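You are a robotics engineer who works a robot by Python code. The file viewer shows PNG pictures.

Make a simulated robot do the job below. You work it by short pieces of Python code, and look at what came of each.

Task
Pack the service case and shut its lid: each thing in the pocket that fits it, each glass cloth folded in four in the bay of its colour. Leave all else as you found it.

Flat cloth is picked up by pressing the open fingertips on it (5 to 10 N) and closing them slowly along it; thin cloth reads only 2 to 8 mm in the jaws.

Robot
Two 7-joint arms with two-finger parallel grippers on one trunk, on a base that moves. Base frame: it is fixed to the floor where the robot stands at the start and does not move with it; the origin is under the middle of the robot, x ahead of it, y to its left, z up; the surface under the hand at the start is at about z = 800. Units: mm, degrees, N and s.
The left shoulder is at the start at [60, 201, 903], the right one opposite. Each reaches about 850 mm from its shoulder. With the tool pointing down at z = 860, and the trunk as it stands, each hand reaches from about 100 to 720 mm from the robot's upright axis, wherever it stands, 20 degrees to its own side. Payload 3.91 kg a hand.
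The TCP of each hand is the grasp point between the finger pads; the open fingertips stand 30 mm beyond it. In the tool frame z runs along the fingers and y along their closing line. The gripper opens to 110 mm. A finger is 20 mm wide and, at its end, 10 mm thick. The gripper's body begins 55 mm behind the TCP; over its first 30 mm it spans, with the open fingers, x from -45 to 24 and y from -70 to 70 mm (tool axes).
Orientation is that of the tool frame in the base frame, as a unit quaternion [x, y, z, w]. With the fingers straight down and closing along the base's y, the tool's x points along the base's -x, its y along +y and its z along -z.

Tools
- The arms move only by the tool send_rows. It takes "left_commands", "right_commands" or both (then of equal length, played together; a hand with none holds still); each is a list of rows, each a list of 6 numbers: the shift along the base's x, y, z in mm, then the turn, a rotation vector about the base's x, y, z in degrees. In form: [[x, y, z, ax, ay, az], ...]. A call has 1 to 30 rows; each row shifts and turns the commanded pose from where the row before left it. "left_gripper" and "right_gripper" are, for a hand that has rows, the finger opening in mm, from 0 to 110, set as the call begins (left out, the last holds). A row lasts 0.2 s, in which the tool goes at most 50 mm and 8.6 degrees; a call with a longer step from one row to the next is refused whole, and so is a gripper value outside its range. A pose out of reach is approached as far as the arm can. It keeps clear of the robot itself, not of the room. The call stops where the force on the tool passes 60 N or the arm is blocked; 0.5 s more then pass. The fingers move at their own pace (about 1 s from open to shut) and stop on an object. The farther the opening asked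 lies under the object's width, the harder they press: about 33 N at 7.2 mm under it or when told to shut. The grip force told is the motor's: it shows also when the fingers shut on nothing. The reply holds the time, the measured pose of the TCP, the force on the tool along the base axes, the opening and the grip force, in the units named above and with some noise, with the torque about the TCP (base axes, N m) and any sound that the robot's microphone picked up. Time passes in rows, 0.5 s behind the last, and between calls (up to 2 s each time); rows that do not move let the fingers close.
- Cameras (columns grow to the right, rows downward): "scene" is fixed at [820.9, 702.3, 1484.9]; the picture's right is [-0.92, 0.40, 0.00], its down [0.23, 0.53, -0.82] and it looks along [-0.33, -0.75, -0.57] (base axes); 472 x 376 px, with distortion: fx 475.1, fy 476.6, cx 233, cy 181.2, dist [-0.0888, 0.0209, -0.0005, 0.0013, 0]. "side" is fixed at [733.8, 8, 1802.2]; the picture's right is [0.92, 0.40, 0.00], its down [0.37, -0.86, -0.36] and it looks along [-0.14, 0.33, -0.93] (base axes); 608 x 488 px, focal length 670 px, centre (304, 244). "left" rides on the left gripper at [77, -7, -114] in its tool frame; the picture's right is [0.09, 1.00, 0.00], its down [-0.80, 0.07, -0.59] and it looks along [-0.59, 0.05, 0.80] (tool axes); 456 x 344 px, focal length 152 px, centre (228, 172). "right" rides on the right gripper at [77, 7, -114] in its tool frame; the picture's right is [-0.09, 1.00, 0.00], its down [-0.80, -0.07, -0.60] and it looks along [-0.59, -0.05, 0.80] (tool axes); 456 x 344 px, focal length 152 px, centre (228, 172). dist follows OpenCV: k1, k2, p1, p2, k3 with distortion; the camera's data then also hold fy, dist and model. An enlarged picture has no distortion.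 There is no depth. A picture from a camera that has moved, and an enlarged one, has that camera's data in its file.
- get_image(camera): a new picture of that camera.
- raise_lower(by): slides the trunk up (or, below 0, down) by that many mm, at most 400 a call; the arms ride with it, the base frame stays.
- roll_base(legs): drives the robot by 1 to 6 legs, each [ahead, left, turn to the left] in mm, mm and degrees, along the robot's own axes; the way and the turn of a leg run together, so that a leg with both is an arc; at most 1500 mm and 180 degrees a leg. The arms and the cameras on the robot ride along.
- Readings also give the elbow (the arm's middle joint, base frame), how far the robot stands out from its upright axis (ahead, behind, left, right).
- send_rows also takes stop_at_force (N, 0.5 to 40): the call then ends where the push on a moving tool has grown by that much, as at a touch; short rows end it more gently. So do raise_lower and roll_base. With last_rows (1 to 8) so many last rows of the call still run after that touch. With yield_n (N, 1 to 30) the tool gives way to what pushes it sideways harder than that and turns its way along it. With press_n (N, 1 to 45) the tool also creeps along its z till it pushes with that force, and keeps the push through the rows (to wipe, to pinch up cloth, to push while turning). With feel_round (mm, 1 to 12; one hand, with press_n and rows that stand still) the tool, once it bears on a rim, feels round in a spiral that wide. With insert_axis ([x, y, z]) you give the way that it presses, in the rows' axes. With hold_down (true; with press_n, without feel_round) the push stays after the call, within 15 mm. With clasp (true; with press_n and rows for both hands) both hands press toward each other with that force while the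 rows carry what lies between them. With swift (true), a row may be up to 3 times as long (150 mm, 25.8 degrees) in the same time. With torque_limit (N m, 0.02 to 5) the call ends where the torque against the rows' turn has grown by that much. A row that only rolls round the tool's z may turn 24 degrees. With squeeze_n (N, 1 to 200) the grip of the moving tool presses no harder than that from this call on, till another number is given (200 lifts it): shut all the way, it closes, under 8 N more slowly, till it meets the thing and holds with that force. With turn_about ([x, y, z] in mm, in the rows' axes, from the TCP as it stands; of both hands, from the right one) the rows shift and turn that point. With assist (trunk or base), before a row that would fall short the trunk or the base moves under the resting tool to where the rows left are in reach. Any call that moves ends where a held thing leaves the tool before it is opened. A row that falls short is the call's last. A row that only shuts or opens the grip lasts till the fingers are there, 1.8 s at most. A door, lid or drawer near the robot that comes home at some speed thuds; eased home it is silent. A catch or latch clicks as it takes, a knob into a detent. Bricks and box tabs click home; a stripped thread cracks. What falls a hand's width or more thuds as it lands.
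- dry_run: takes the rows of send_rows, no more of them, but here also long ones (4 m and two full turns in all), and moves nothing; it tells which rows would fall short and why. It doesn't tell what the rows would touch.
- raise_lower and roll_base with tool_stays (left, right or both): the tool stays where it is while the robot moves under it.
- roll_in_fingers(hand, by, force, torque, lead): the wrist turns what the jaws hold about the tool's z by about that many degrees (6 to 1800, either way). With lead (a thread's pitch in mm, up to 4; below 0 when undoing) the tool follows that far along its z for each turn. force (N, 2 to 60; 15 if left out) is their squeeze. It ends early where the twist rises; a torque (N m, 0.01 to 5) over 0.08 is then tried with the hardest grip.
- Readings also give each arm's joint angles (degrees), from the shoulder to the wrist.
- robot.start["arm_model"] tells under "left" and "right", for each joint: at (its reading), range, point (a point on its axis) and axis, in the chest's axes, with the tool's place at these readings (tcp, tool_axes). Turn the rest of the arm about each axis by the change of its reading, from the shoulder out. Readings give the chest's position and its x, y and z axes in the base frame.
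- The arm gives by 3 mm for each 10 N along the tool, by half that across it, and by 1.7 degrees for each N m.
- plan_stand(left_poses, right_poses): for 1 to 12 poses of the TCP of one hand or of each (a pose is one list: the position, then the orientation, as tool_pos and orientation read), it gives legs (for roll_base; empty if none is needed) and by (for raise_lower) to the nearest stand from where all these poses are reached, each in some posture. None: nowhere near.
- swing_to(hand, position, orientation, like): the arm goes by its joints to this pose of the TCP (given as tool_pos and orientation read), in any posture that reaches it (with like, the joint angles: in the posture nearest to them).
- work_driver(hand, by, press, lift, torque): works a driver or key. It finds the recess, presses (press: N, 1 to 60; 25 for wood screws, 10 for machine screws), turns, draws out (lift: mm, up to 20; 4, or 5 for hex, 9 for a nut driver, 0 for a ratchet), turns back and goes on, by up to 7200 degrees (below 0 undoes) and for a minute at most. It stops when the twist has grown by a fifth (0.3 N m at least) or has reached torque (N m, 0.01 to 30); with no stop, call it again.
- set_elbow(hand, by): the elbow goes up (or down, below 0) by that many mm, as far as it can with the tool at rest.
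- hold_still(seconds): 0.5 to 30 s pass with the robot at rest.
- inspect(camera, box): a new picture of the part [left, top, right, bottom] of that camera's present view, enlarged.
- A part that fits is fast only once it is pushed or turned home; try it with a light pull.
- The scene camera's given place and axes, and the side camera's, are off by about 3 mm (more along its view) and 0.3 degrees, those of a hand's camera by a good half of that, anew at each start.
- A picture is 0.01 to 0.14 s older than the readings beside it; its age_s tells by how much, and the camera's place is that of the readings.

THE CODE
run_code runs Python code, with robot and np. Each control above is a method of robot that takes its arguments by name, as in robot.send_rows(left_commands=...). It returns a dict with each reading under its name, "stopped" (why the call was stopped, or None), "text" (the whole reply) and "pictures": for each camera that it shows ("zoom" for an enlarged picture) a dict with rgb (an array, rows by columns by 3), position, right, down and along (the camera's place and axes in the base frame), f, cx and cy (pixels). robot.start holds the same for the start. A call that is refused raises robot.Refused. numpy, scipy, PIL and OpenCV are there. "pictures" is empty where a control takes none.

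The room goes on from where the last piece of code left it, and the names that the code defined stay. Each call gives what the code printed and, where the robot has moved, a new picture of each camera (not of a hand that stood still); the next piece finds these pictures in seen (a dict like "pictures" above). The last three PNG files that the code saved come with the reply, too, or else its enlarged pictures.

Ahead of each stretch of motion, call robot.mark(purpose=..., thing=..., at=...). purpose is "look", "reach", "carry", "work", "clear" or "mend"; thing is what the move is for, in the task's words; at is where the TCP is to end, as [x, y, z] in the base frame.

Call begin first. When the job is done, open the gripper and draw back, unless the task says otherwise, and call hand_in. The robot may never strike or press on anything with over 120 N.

Request:
begin()

```text
The code runs in /workdir/runs/start0.
clock: 0.0
left_tool_pos: [417.6, 303.1, 1142.8]
left_orientation: [0.0, 1.0, 0.0, 0.0]
left_force: [0.2, 0.6, -0.3]
left_moment: [0.03, -0.03, 0.01]
left_gripper_width: 110.1
left_grasp_force: 0.1
left_joint angles: [-8.3, 12.5, 1.7, 54.2, -22.3, 115.2, 0.7]
left_elbow: [130.5, 305.0, 1216.9]
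right_tool_pos: [445.6, -17.8, 1116.3]
right_orientation: [0.0, 1.0, 0.0, -0.001]
right_force: [0.2, -0.4, -0.7]
right_moment: [0.01, 0.01, 0.01]
right_gripper_width: 110.1
right_grasp_force: 0.1
right_joint angles: [-51.8, 35.6, -27.8, 46.8, -2.1, 110.2, 26.7]
right_elbow: [180.7, -148.0, 1213.4]
trunk travel left (down, up): [-347.0, 243.0]
robot x, y, heading: [-2.9, -2.8, -0.2]
stands out: [495.0, 287.0, 372.0, 298.0]
chest position: [1.3, 0.4, 902.3]
chest axes: [[1.0, 0.0, -0.0016], [0.0, 1.0, -0.0007], [0.0016, 0.0007, 1.0]]
at 0 s; pictures: scene, right, left, side
```

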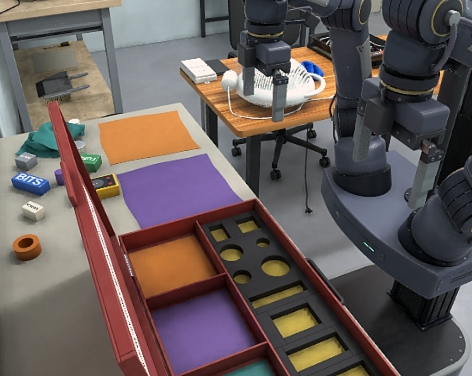

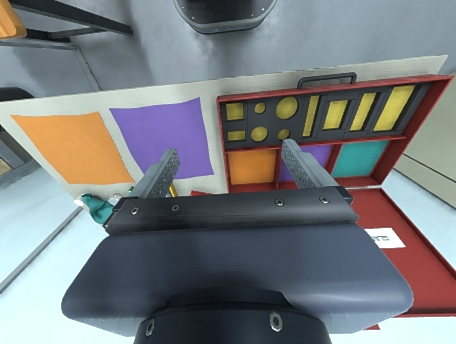

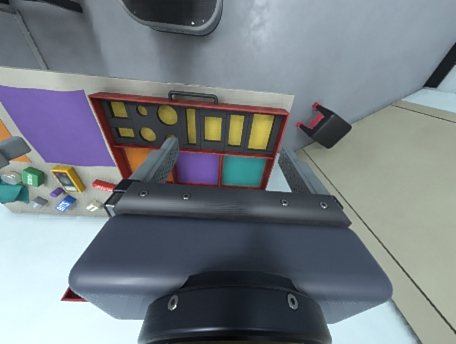

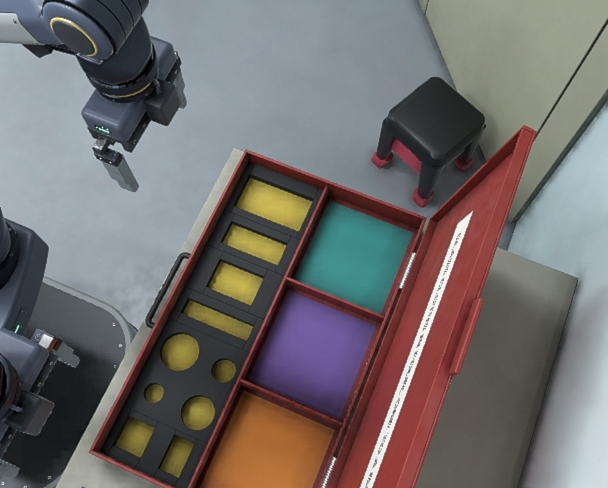

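```python
import numpy as np, cv2
from PIL import Image
print(robot.start.keys())
for k,v in robot.start['pictures'].items():
    print(k,{a:(b if a!='rgb' else b.shape) for a,b in v.items()})
print(robot.start['arm_model'])
r=robot.inspect(camera='scene',box=[0,100,160,280])
print(r['text']); print({a:(b if a!='rgb' else b.shape) for a,b in r['pictures']['zoom'].items()})
```

```text
dict_keys(['stopped', 'text', 'clock', 'left_tool_pos', 'left_orientation', 'left_force', 'left_moment', 'left_gripper_width', 'left_grasp_force', 'left_joint angles', 'left_elbow', 'right_tool_pos', 'right_orientation', 'right_force', 'right_moment', 'right_gripper_width', 'right_grasp_force', 'right_joint angles', 'right_elbow', 'trunk travel left (down, up)', 'robot x, y, heading', 'stands out', 'chest position', 'chest axes', 'pictures', 'arm_model'])
scene {'position': array([ 820.9,  702.3, 1484.9]), 'right': array([-0.9153,  0.4027,  0.    ]), 'down': array([ 0.2312,  0.5255, -0.8188]), 'along': array([-0.3297, -0.7494, -0.5741]), 'f': 475.1, 'cx': 233.0, 'cy': 181.2, 'fy': 476.6, 'dist': array([-0.0888,  0.0209, -0.0005,  0.0013,  0.    ]), 'model': 'radial', 'age_s': 0.043, 'rgb': (376, 472, 3)}
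right {'position': array([ 367.7,  -10.3, 1230.3]), 'right': array([ 0.0866,  0.9963, -0.0015]), 'down': array([ 0.8017, -0.0687,  0.5938]), 'along': array([ 0.5915, -0.0526, -0.8046]), 'f': 151.9, 'cx': 228.0, 'cy': 172.0, 'age_s': 0.03, 'rgb': (344, 456, 3)}
left {'position': array([ 339.7,  296.2, 1257.1]), 'right': array([-8.650e-02,  9.962e-01, -1.000e-04]), 'down': array([0.8015, 0.0697, 0.594 ]), 'along': array([ 0.5917,  0.0513, -0.8045]), 'f': 151.9, 'cx': 228.0, 'cy': 172.0, 'age_s': 0.044, 'rgb': (344, 456, 3)}
side {'position': array([ 733.8,    8. , 1802.2]), 'right': array([0.9186, 0.3951, 0.    ]), 'down': array([ 0.3681, -0.8557, -0.3637]), 'along': array([-0.1437,  0.3341, -0.9315]), 'f': 670.4, 'cx': 304.0, 'cy': 244.0, 'age_s': 0.039, 'rgb': (488, 608, 3)}
{'left': {'at': [-8.29, 12.46, 1.74, 54.21, -22.33, 115.16, 0.72], 'range': [[-129.0, 129.0], [-84.0, 118.0], [-147.0, 147.0], [2.0, 152.0], [-164.0, 164.0], [-115.0, 115.0], [-172.0, 172.0]], 'point': [[58.8, 145.7, -150.8], [58.5, 200.7, 0.5], [80.0, 231.7, 94.6], [130.1, 303.8, 314.3], [220.4, 302.6, 357.0], [412.2, 300.2, 447.6], [412.4, 300.2, 377.6]], 'axis': [[-0.0015, 0.3422, 0.9396], [0.1447, 0.9298, -0.3384], [-0.2119, -0.3049, -0.9285], [0.1739, 0.9231, -0.3429], [-0.904, 0.0116, -0.4273], [0.0125, 0.9999, 0.0007], [-0.0025, -0.0007, 1.0]], 'slides': [False, False, False, False, False, False, False], 'tcp': [412.7, 300.3, 242.6], 'tool_axes': [[-1.0, 0.0, -0.0025], [0.0, 1.0, 0.0007], [0.0025, 0.0007, -1.0]]}, 'right': {'at': [-51.84, 35.63, -27.84, 46.8, -2.09, 110.23, 26.7], 'range': [[-129.0, 129.0], [-84.0, 118.0], [-147.0, 147.0], [2.0, 152.0], [-164.0, 164.0], [-115.0, 115.0], [-172.0, 172.0]], 'point': [[58.8, -146.8, -151.0], [58.5, -202.1, 0.2], [94.9, -186.8, 93.6], [179.7, -151.1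, 311.6], [263.2, -108.9, 346.3], [440.9, -19.5, 420.2], [441.0, -19.4, 350.2]], 'axis': [[0.0015, 0.3436, -0.9391], [-0.7867, 0.5802, 0.211], [0.3584, 0.151, 0.9213], [-0.4609, 0.8868, 0.034], [0.8372, 0.4217, 0.3482], [-0.4499, 0.8931, -0.0002], [0.0024, 0.001, -1.0]], 'slides': [False, False, False, False, False, False, False], 'tcp': [441.4, -19.3, 215.2], 'tool_axes': [[-1.0, -0.0006, -0.0024], [-0.0006, 1.0, 0.001], [0.0024, 0.001, -1.0]]}}
2.04 times; it has an f, cx and cy of its own
{'position': array([ 820.9,  702.3, 1484.9]), 'right': array([-0.9153,  0.4027,  0.    ]), 'down': array([ 0.2312,  0.5255, -0.8188]), 'along': array([-0.3297, -0.7494, -0.5741]), 'f': 970.9, 'cx': 522.8, 'cy': 169.3, 'age_s': 0.043, 'rgb': (376, 472, 3)}
at 0 s; pictures: 002_zoom.png
```

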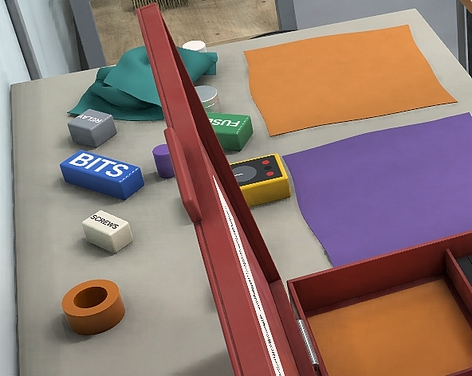

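```python
def zoom(cam,box,name=None,scale=2):
    r=robot.inspect(camera=cam,box=box); p=r['pictures']['zoom']
    if name:
        im=Image.fromarray(p['rgb']); im=im.resize((im.width*scale,im.height*scale),Image.LANCZOS); im.save(name)
    return p
z1=zoom('left',[0,130,130,230],'a.png')
z2=zoom('right',[0,80,230,250],'b.png')
z3=zoom('right',[340,190,456,280],'c.png')
```

```text
at 0 s; pictures: a.png, b.png, c.png
```

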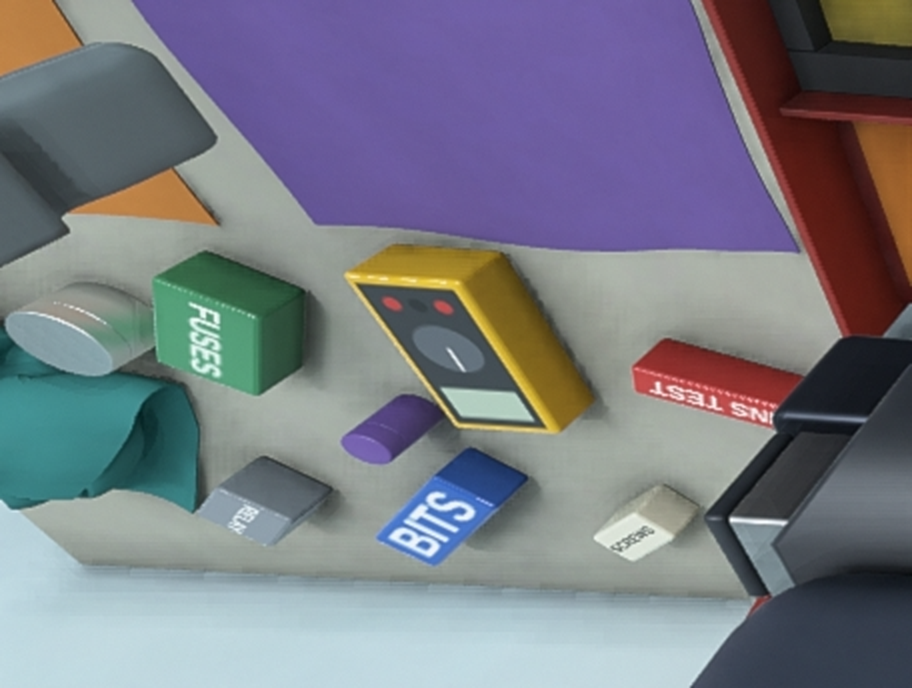

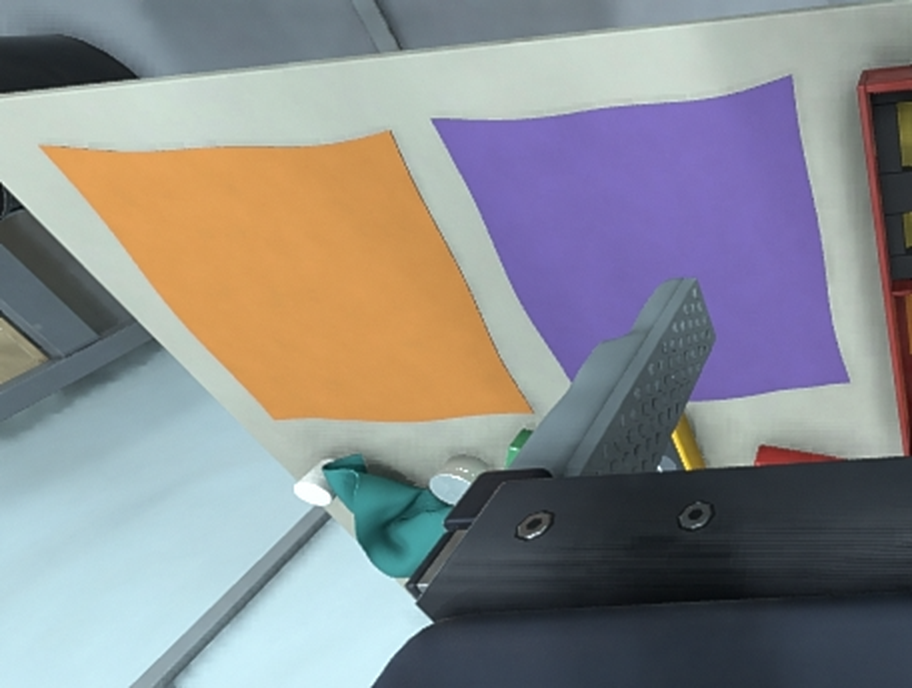

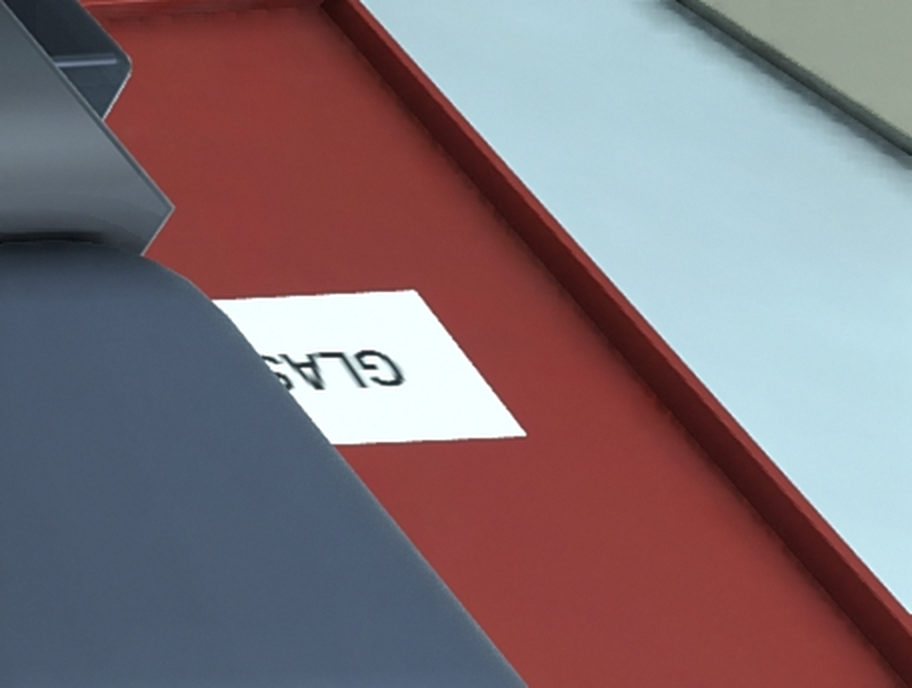

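```python
def ray(p,u,v):
    fx=p['f']; fy=p.get('fy',fx)
    if 'dist' in p and p['dist'] is not None and np.any(p['dist']):
        K=np.array([[fx,0,p['cx']],[0,fy,p['cy']],[0,0,1.]])
        x,y=cv2.undistortPoints(np.array([[[u,v]]],float),K,np.array(p['dist'],float))[0,0]
    else:
        x=(u-p['cx'])/fx; y=(v-p['cy'])/fy
    d=np.array(p['right'])*x+np.array(p['down'])*y+np.array(p['along'])
    return np.array(p['position'],float), d/np.linalg.norm(d)
def bp(p,u,v,z):
    o,d=ray(p,u,v); return o+d*(z-o[2])/d[2]
def proj(p,P):
    P=np.asarray(P,float); q=P-np.array(p['position'])
    zc=q@np.array(p['along']); x=q@np.array(p['right'])/zc; y=q@np.array(p['down'])/zc
    if 'dist' in p and p['dist'] is not None and np.any(p['dist']):
        k1,k2,p1,p2,k3=p['dist']; r2=x*x+y*y; g=1+k1*r2+k2*r2**2+k3*r2**3
        x,y=x*g+2*p1*x*y+p2*(r2+2*x*x), y*g+p1*(r2+2*y*y)+2*p2*x*y
    u=p['cx']+p['f']*x; v=p['cy']+p.get('fy',p['f'])*y
    u=np.where(zc>0,u,-1e4); v=np.where(zc>0,v,-1e4)
    return np.stack([u,v],-1)
def tri(obs):
    A=np.zeros((3,3));b=np.zeros(3)
    for p,u,v in obs:
        o,d=ray(p,u,v); M=np.eye(3)-np.outer(d,d); A+=M; b+=M@o
    X=np.linalg.solve(A,b)
    return X,[np.round(proj(p,X)-[u,v],1) for p,u,v in obs]
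def ortho(p,z,x0,x1,y0,y1,s=1.0,grid=50,name=None):
    # picture: up=+x, left=+y (as the robot sees it)
    xs=np.arange(x1,x0,-1/s); ys=np.arange(y1,y0,-1/s)
    X,Y=np.meshgrid(xs,ys,indexing='ij')
    uv=proj(p,np.stack([X,Y,np.full_like(X,z)],-1)).astype(np.float32)
    im=cv2.remap(p['rgb'],uv[...,0],uv[...,1],cv2.INTER_CUBIC)
    im=np.ascontiguousarray(im)
    if grid:
        ov=im.copy()
        for x in range(int(np.ceil(x0/grid)*grid),int(x1)+1,grid):
            r=int(round((x1-x)*s)); cv2.line(ov,(0,r),(im.shape[1],r),(255,255,255),1)
        for y in range(int(np.ceil(y0/grid)*grid),int(y1)+1,grid):
            c=int(round((y1-y)*s)); cv2.line(ov,(c,0),(c,im.shape[0]),(255,255,255),1)
        im=cv2.addWeighted(ov,0.3,im,0.7,0)
        for x in range(int(np.ceil(x0/grid)*grid),int(x1)+1,grid):
            r=int(round((x1-x)*s)); cv2.putText(im,str(x),(2,r-2),cv2.FONT_HERSHEY_SIMPLEX,0.4,(255,255,0),1)
        for y in range(int(np.ceil(y0/grid)*grid),int(y1)+1,grid):
            c=int(round((y1-y)*s)); cv2.putText(im,str(y),(c+2,12),cv2.FONT_HERSHEY_SIMPLEX,0.4,(255,255,0),1)
    if name: Image.fromarray(im).save(name)
    return im
S0=robot.start['pictures']
ortho(S0['scene'],800,200,1050,-850,600,0.9,100,'a.png')
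ortho(S0['right'],800,200,1050,-850,600,0.9,100,'b.png')
ortho(S0['side'],800,200,1050,-850,600,0.9,100,'c.png')
```

```text
at 0 s; pictures: a.png, b.png, c.png
```

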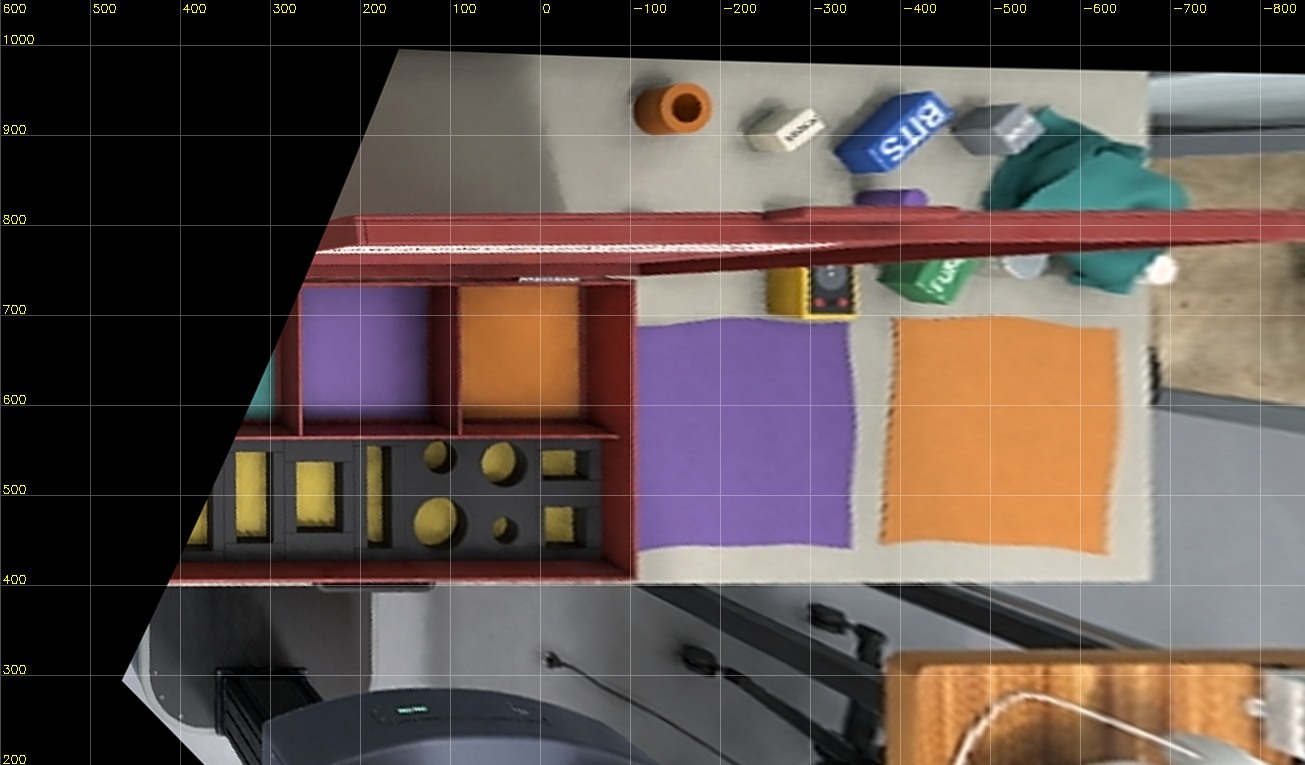

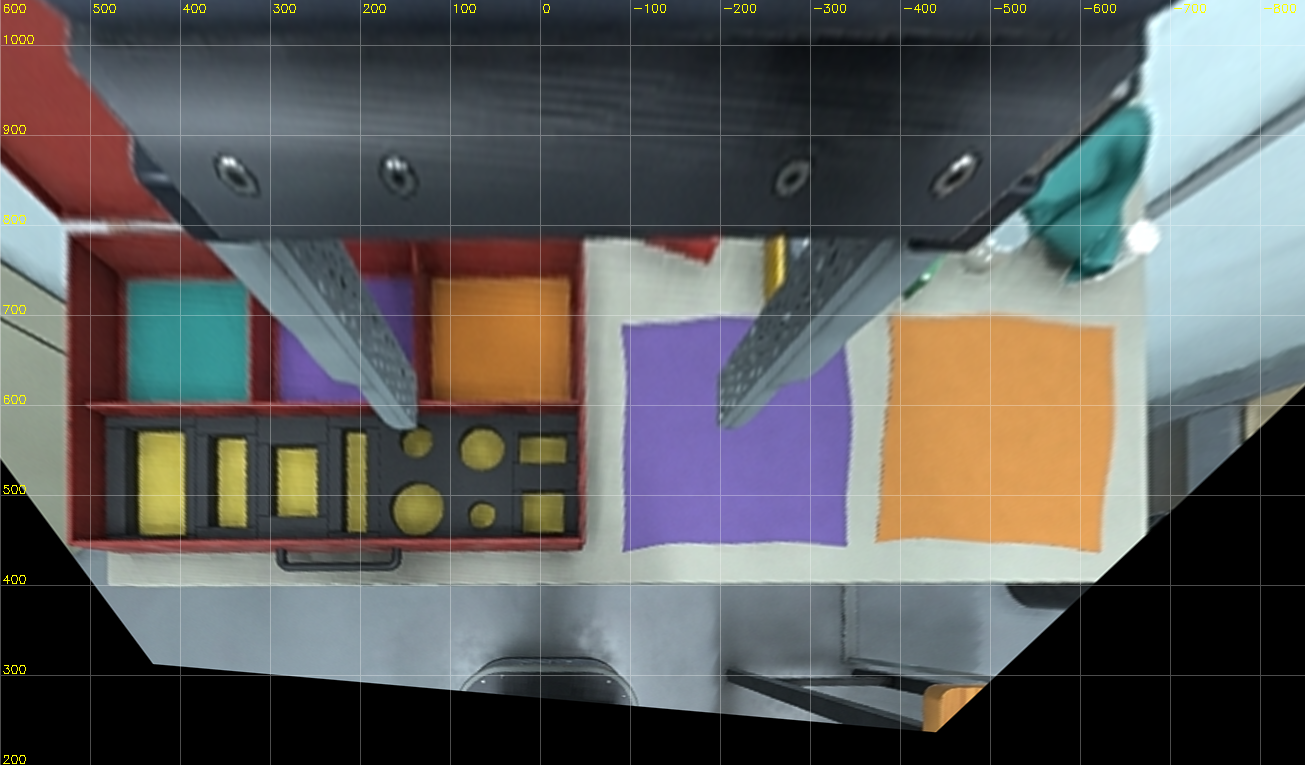

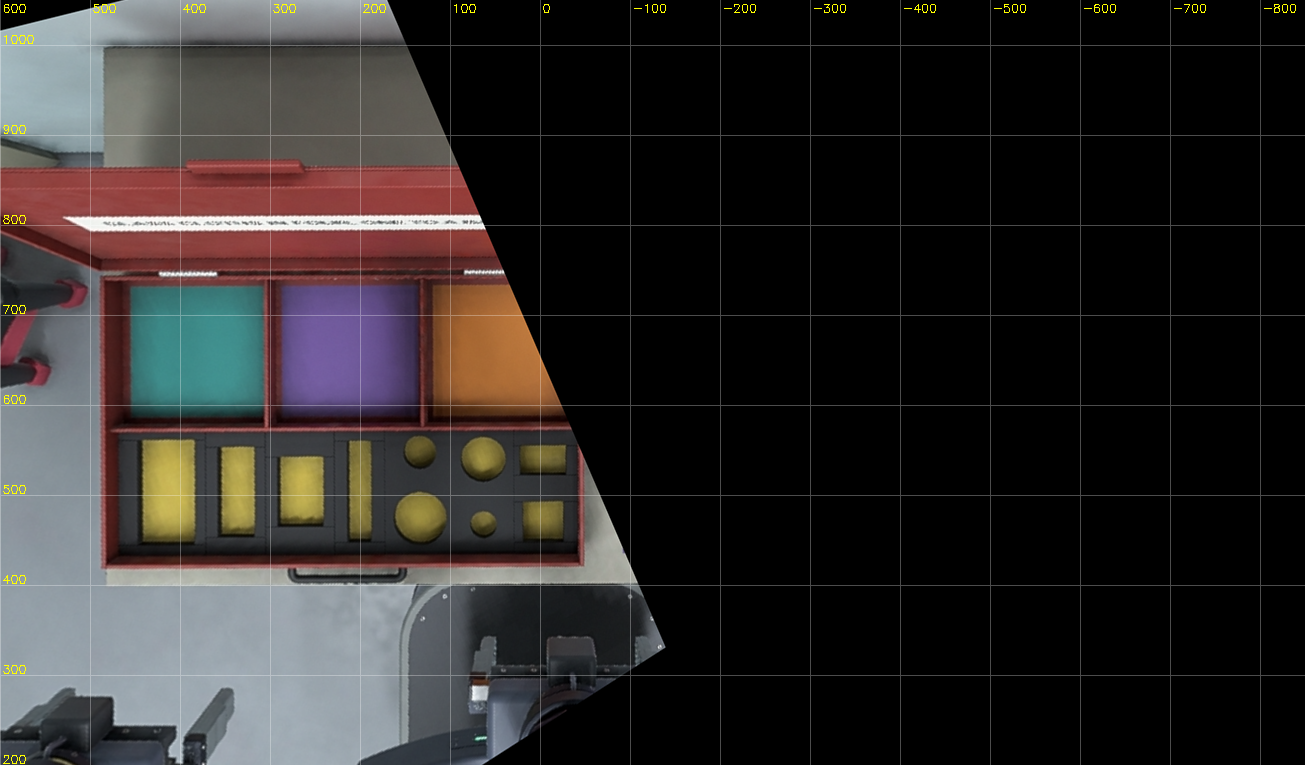

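```python
zc1=zoom('side',[400,200,500,340],'a.png')
zc2=zoom('side',[340,340,460,488],'b.png')
zc3=zoom('scene',[50,95,200,376],'c.png')
```

```text
at 0 s; pictures: a.png, b.png, c.png
```

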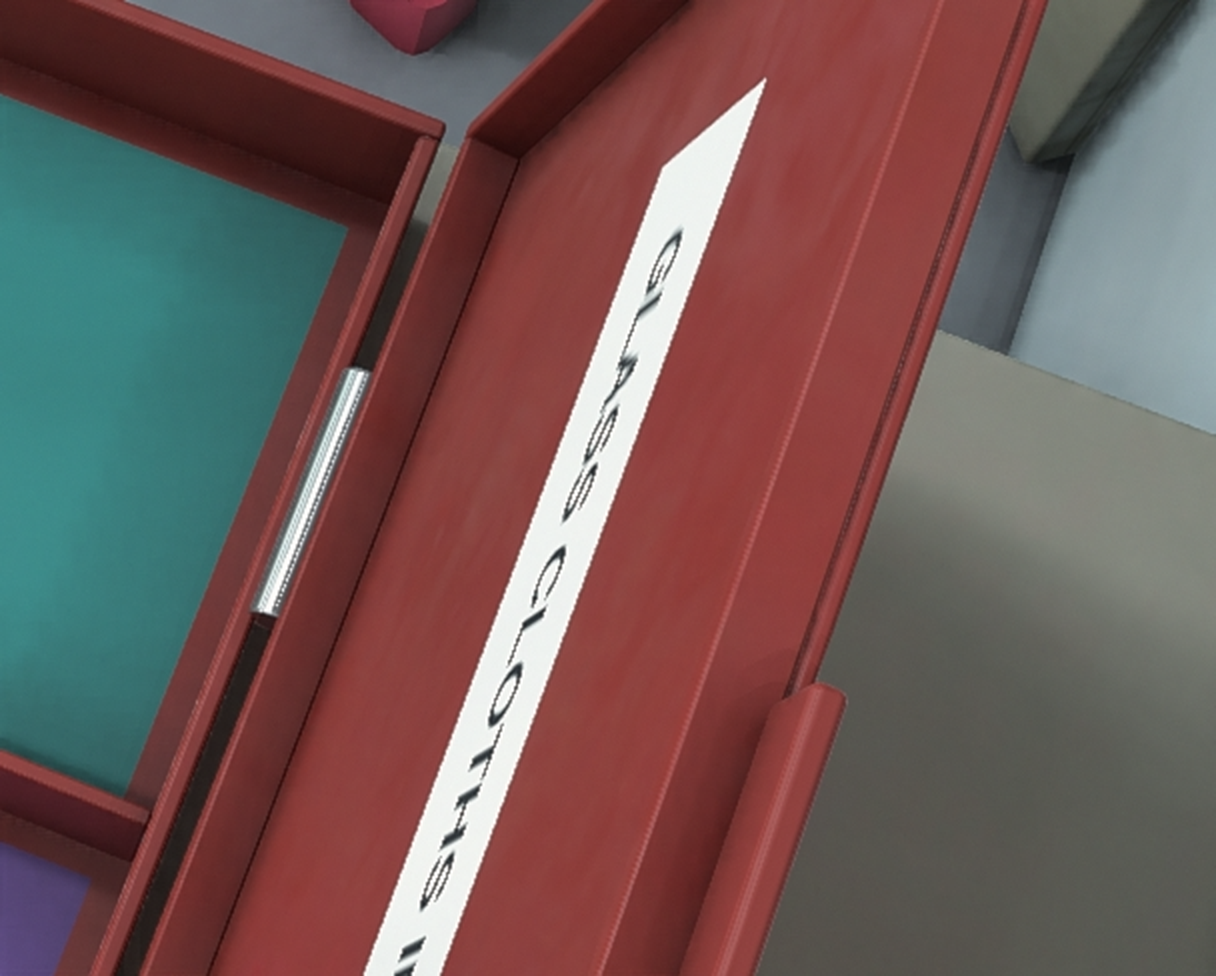

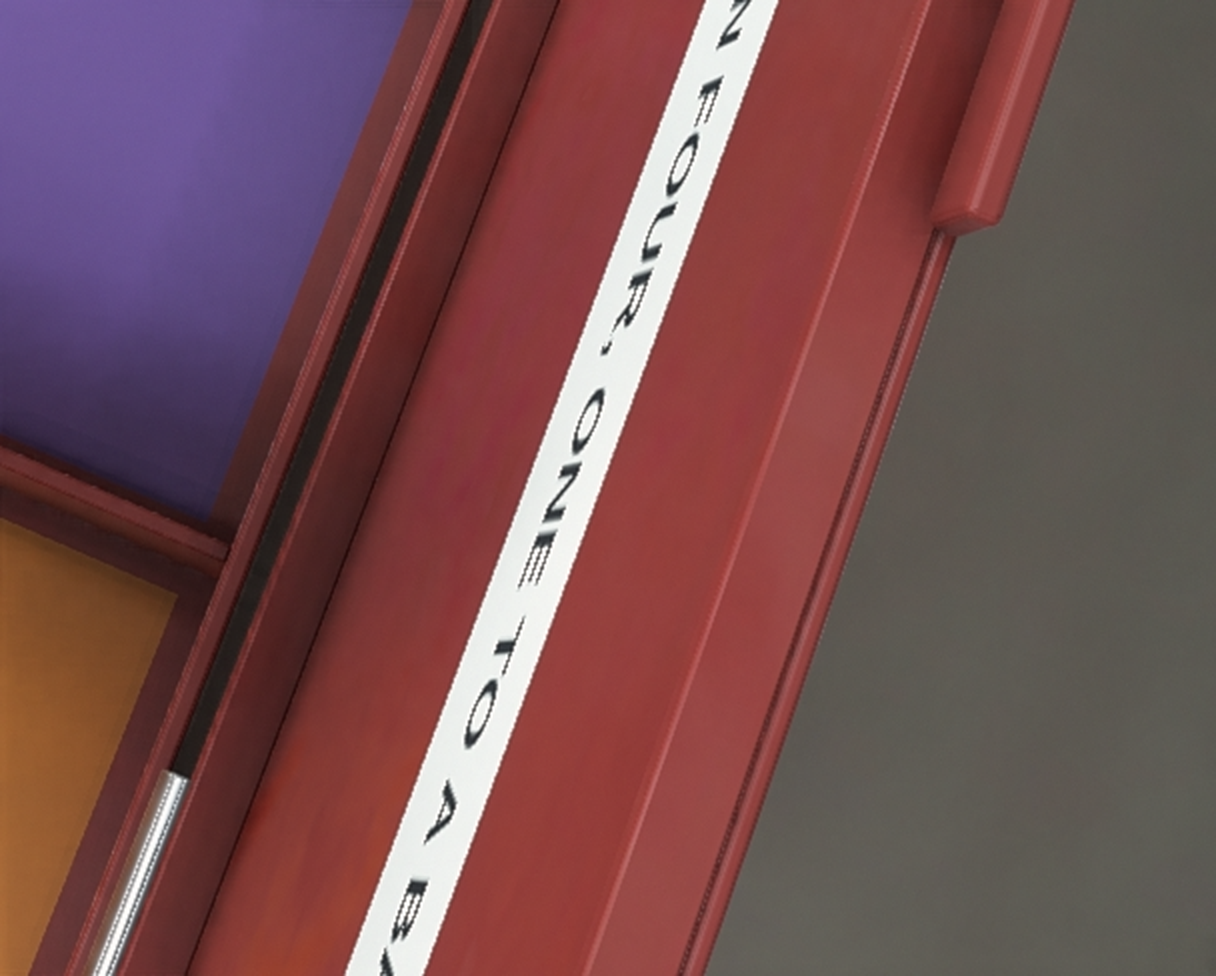

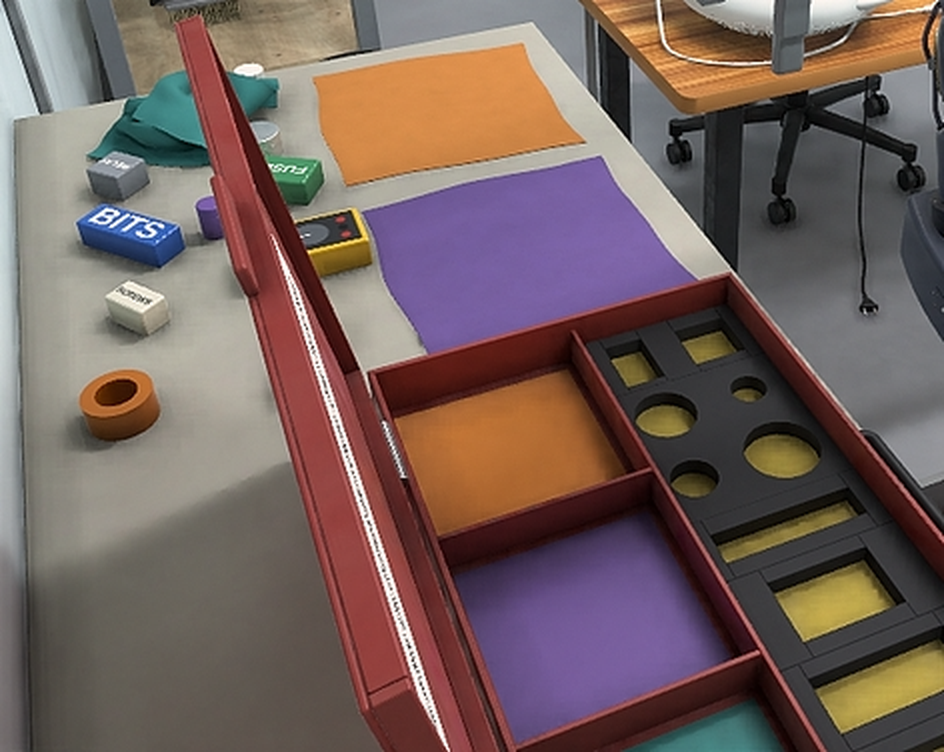

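```python
zs1=zoom('side',[190,150,340,290]); zs2=zoom('side',[140,260,290,400]); zs3=zoom('side',[80,360,240,488])
for z_,n in ((zs1,'a.png'),(zs2,'b.png'),(zs3,'c.png')):
    Image.fromarray(z_['rgb']).resize((1216,976),Image.LANCZOS).save(n)
    print(z_['f'],z_['cx'],z_['cy'])
```

```text
2336.8 439.9 327.7
2336.8 614.2 -55.8
2547.5 851.2 -439.2
at 0 s; pictures: a.png, b.png, c.png
```

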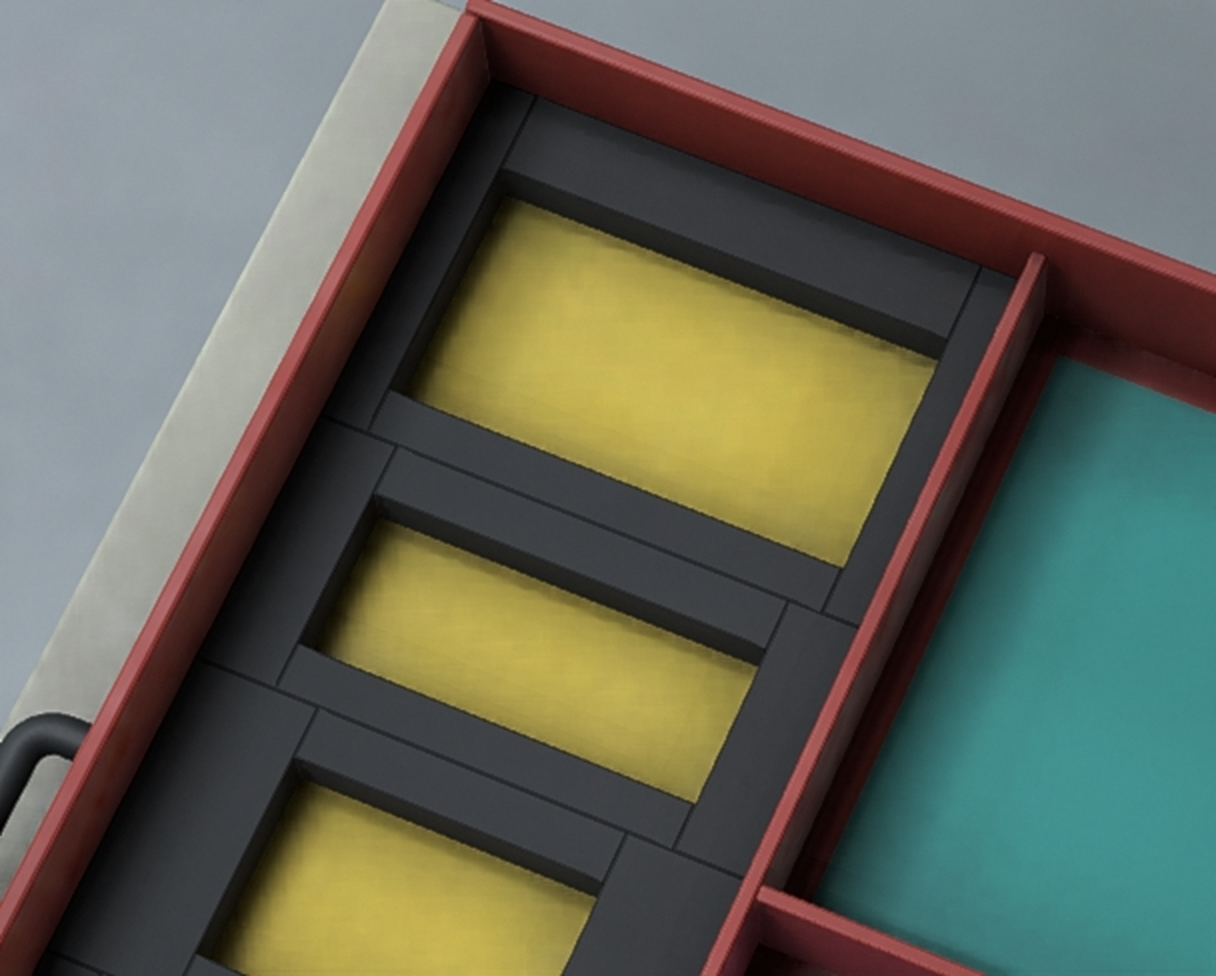

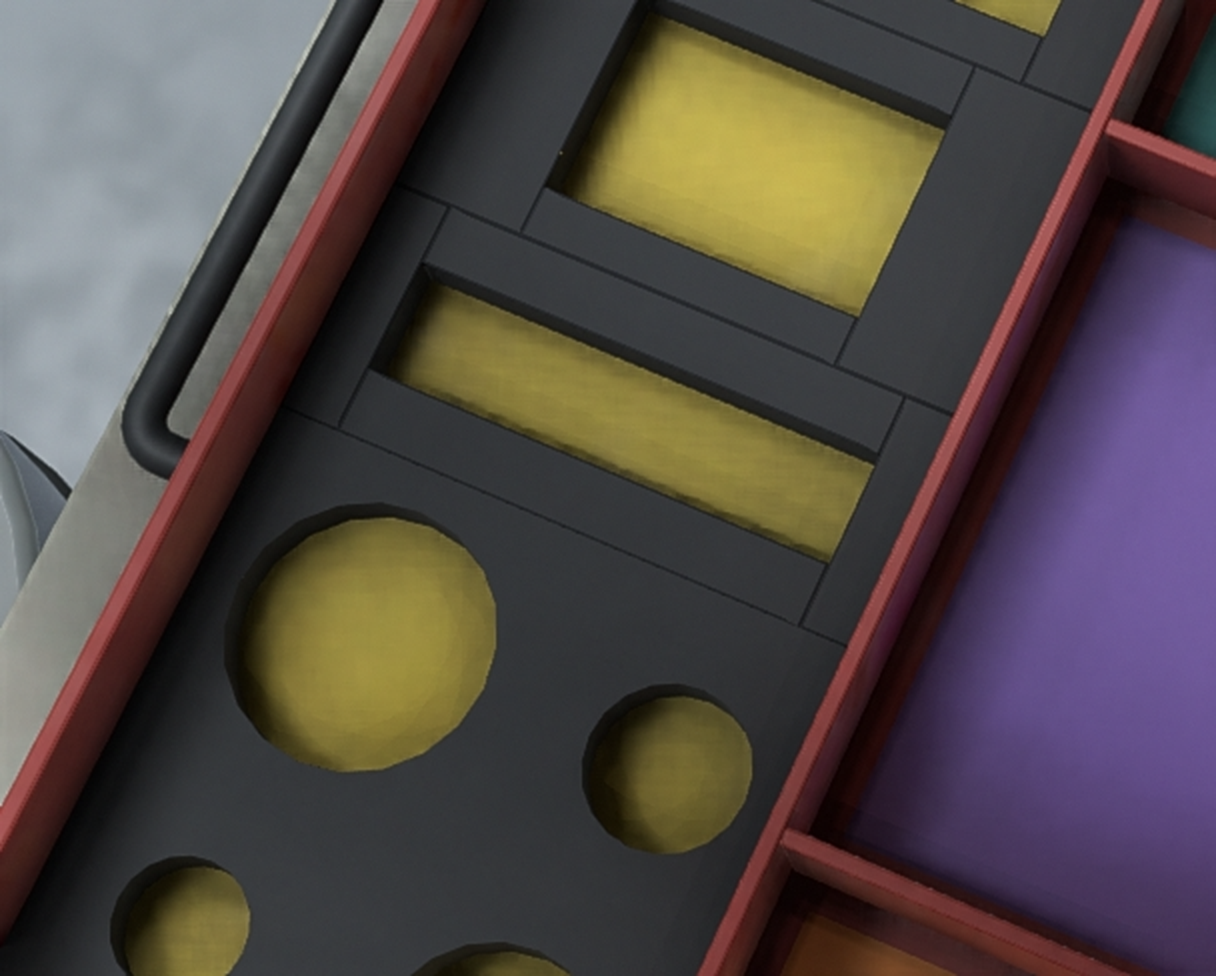

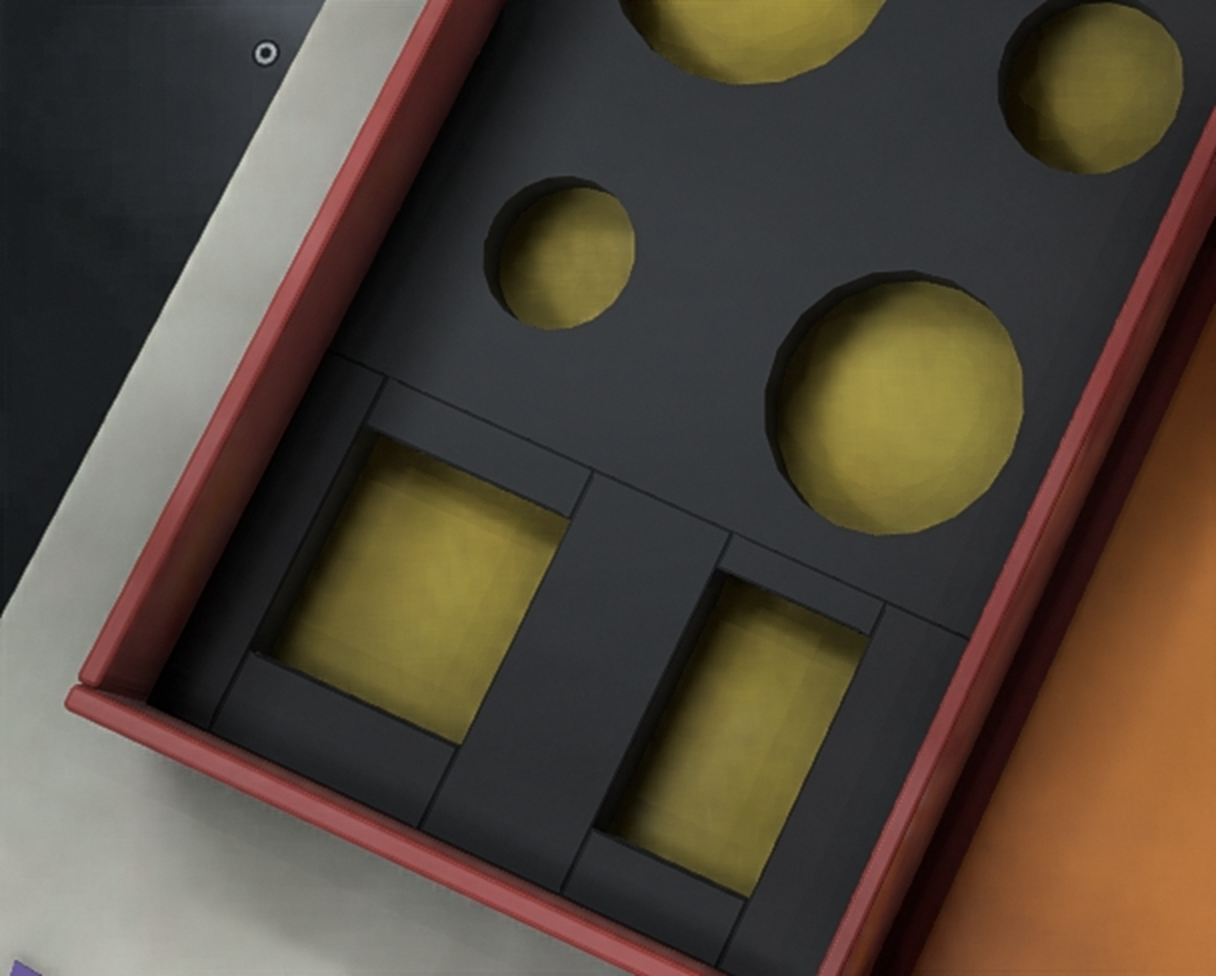

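```python
zq1=zoom('scene',[190,190,300,290],'a.png'); zq2=zoom('scene',[240,276,370,376],'b.png'); zq3=zoom('scene',[100,210,240,330],'c.png')
```

```text
at 0 s; pictures: a.png, b.png, c.png
```

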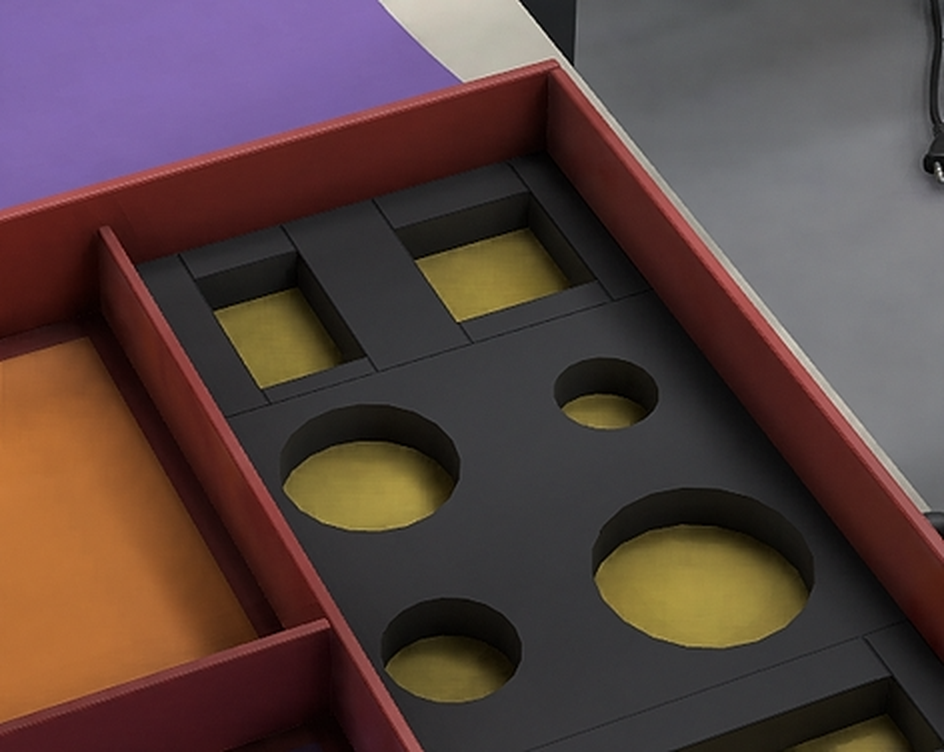

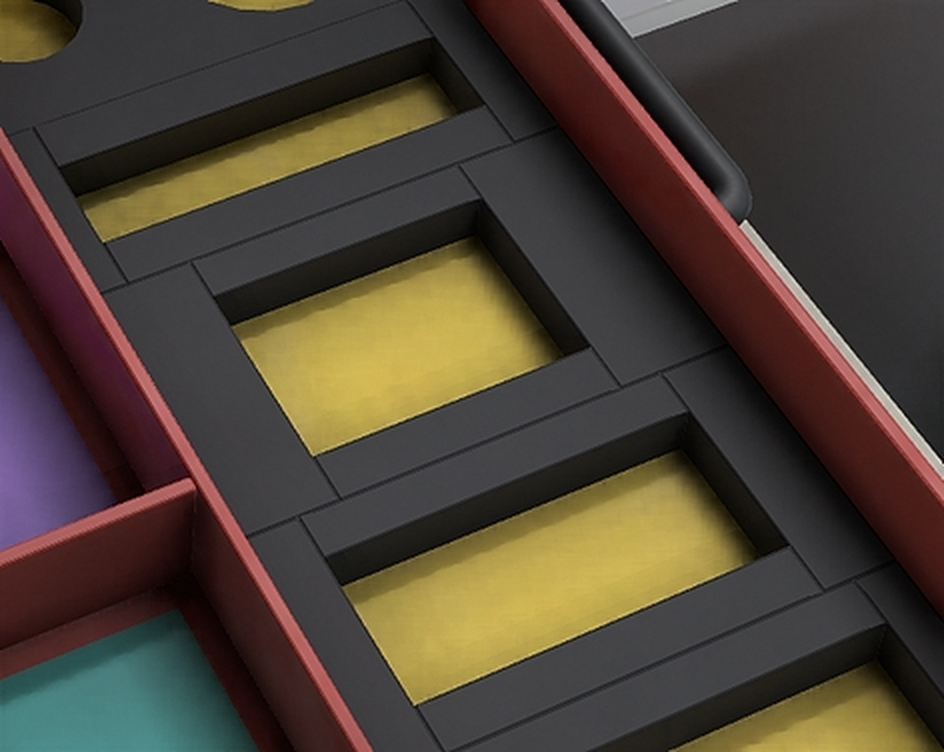

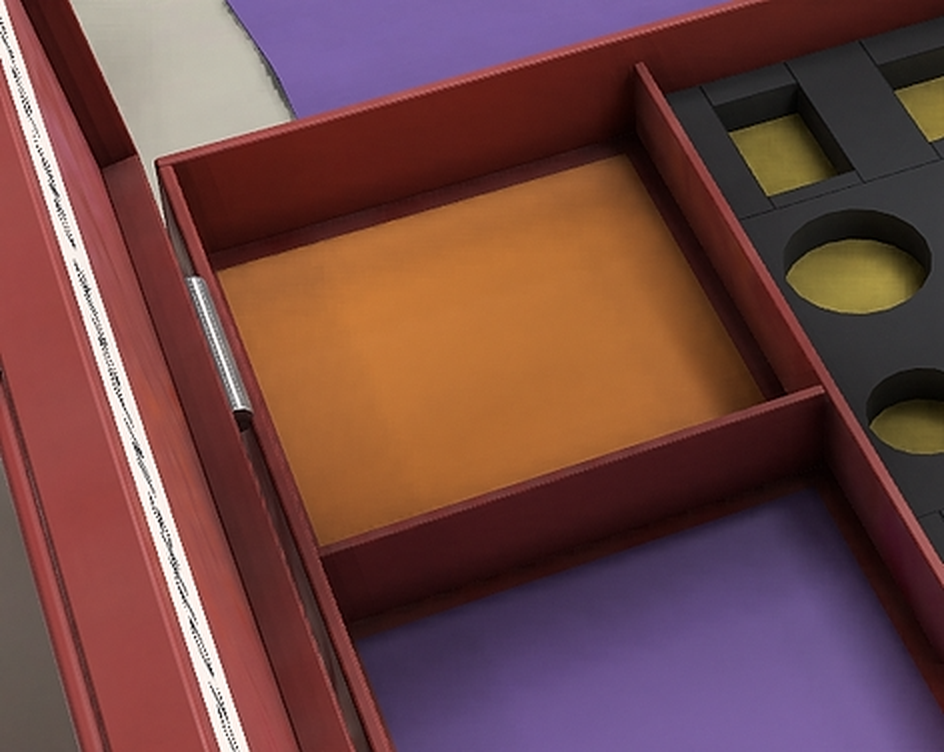

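```python
def T(*obs,s=2):
    X,e=tri([(p,u/s,v/s) for p,u,v in obs]); return np.round(X,1),e
pk={
'relay':[((zs3,367,425),(zq1,597,281)),((zs3,570,519),(zq1,459,322)),((zs3,458,746),(zq1,393,230)),((zs3,251,651),(zq1,527,192))],
'screws':[((zs3,717,568),(zq1,367,357)),((zs3,869,636),(zq1,261,389)),((zs3,749,899),(zq1,195,279)),((zs3,594,828),(zq1,297,250))],
'fuses':[((zs1,294,760),(zq2,591,347)),((zs2,950,118),(zq2,313,457)),((zs2,858,318),(zq2,214,297)),((zs2,547,186),(zq2,481,198))],
'tester':[((zs2,425,262),(zq2,484,105)),((zs2,878,454),(zq2,105,242)),((zs2,828,564),(zq2,58,167)),((zs2,369,369),(zq2,433,37))],
'bits':[((zs1,373,494),(zq2,789,546)),((zs1,766,650),(zq2,415,705)),((zs1,696,803),(zq2,326,558)),((zs1,299,643),(zq2,689,411))],
'meter':[((zs1,388,390),(zq2,887,622))],
'rim':[((zs3,66,705),(zq1,556,61))],
'div':[((zs2,785,830),(zq3,822,388))]}
for k,v in pk.items():
    print(k)
    for o in v: print('  ',*T(*o))
```

```text
relay
   [454.9  19.4 822.4] [array([-2.5, -2.1]), array([-2.1,  0.8])]
   [498.   19.3 822.1] [array([-2.4, -2. ]), array([-2. ,  0.7])]
   [498.4 -24.8 822.2] [array([-1.8, -1.5]), array([-1.4,  0.5])]
   [455.2 -25.1 822. ] [array([-1.7, -1.5]), array([-1.4,  0.5])]
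screws
   [527.3  22.2 822. ] [array([-2.2, -1.8]), array([-1.9,  0.6])]
   [558.9  22.4 822. ] [array([-1.9, -1.4]), array([-1.6,  0.5])]
   [559.3 -27.2 822.6] [array([-2.7, -2.1]), array([-2.1,  0.7])]
   [527.7 -27.5 822.4] [array([-2.5, -2. ]), array([-2. ,  0.7])]
fuses
   [471.1 285.4 821.7] [array([-2. , -1.8]), array([-2.4,  0.9])]
   [546.6 285.7 821.3] [array([-1.6, -1.3]), array([-1.9,  0.7])]
   [547.  236.  821.9] [array([-2.2, -1.8]), array([-2.5,  0.9])]
   [471.9 236.2 822.6] [array([-1.9, -1.7]), array([-2.1,  0.8])]
tester
   [455.2 210.  822.5] [array([-1.8, -1.6]), array([-1.9,  0.8])]
   [563.8 210.2 821.9] [array([-2.1, -1.7]), array([-2.3,  0.8])]
   [564.2 184.1 822.1] [array([-2. , -1.5]), array([-2.1,  0.7])]
   [454.8 183.8 821.9] [array([-1.7, -1.6]), array([-1.8,  0.7])]
bits
   [459.9 350.5 822.1] [array([-1.4, -1.3]), array([-1.8,  0.7])]
   [557.5 350.9 822.1] [array([-1.8, -1.5]), array([-2.3,  0.9])]
   [557.8 311.3 822.5] [array([-2.3, -1.8]), array([-2.8,  1. ])]
   [460.3 310.8 822.5] [array([-1.7, -1.6]), array([-2.1,  0.8])]
meter
   [451.7 375.4 822.2] [array([-1.6, -1.6]), array([-2.2,  0.9])]
rim
   [437.1 -45.2 850.6] [array([-2.5, -2.1]), array([-1.9,  0.7])]
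div
   [583.3 127.  841. ] [array([-1.3, -1. ]), array([-1.1,  0.4])]
at 0 s; pictures: none, as the robot has not moved
```

```python
zt1=zoom('scene',[0,190,80,270],'a.png'); zt2=zoom('scene',[5,135,85,200],'b.png'); zt3=zoom('scene',[50,110,130,205],'c.png')
```

```text
at 0 s; pictures: a.png, b.png, c.png
```

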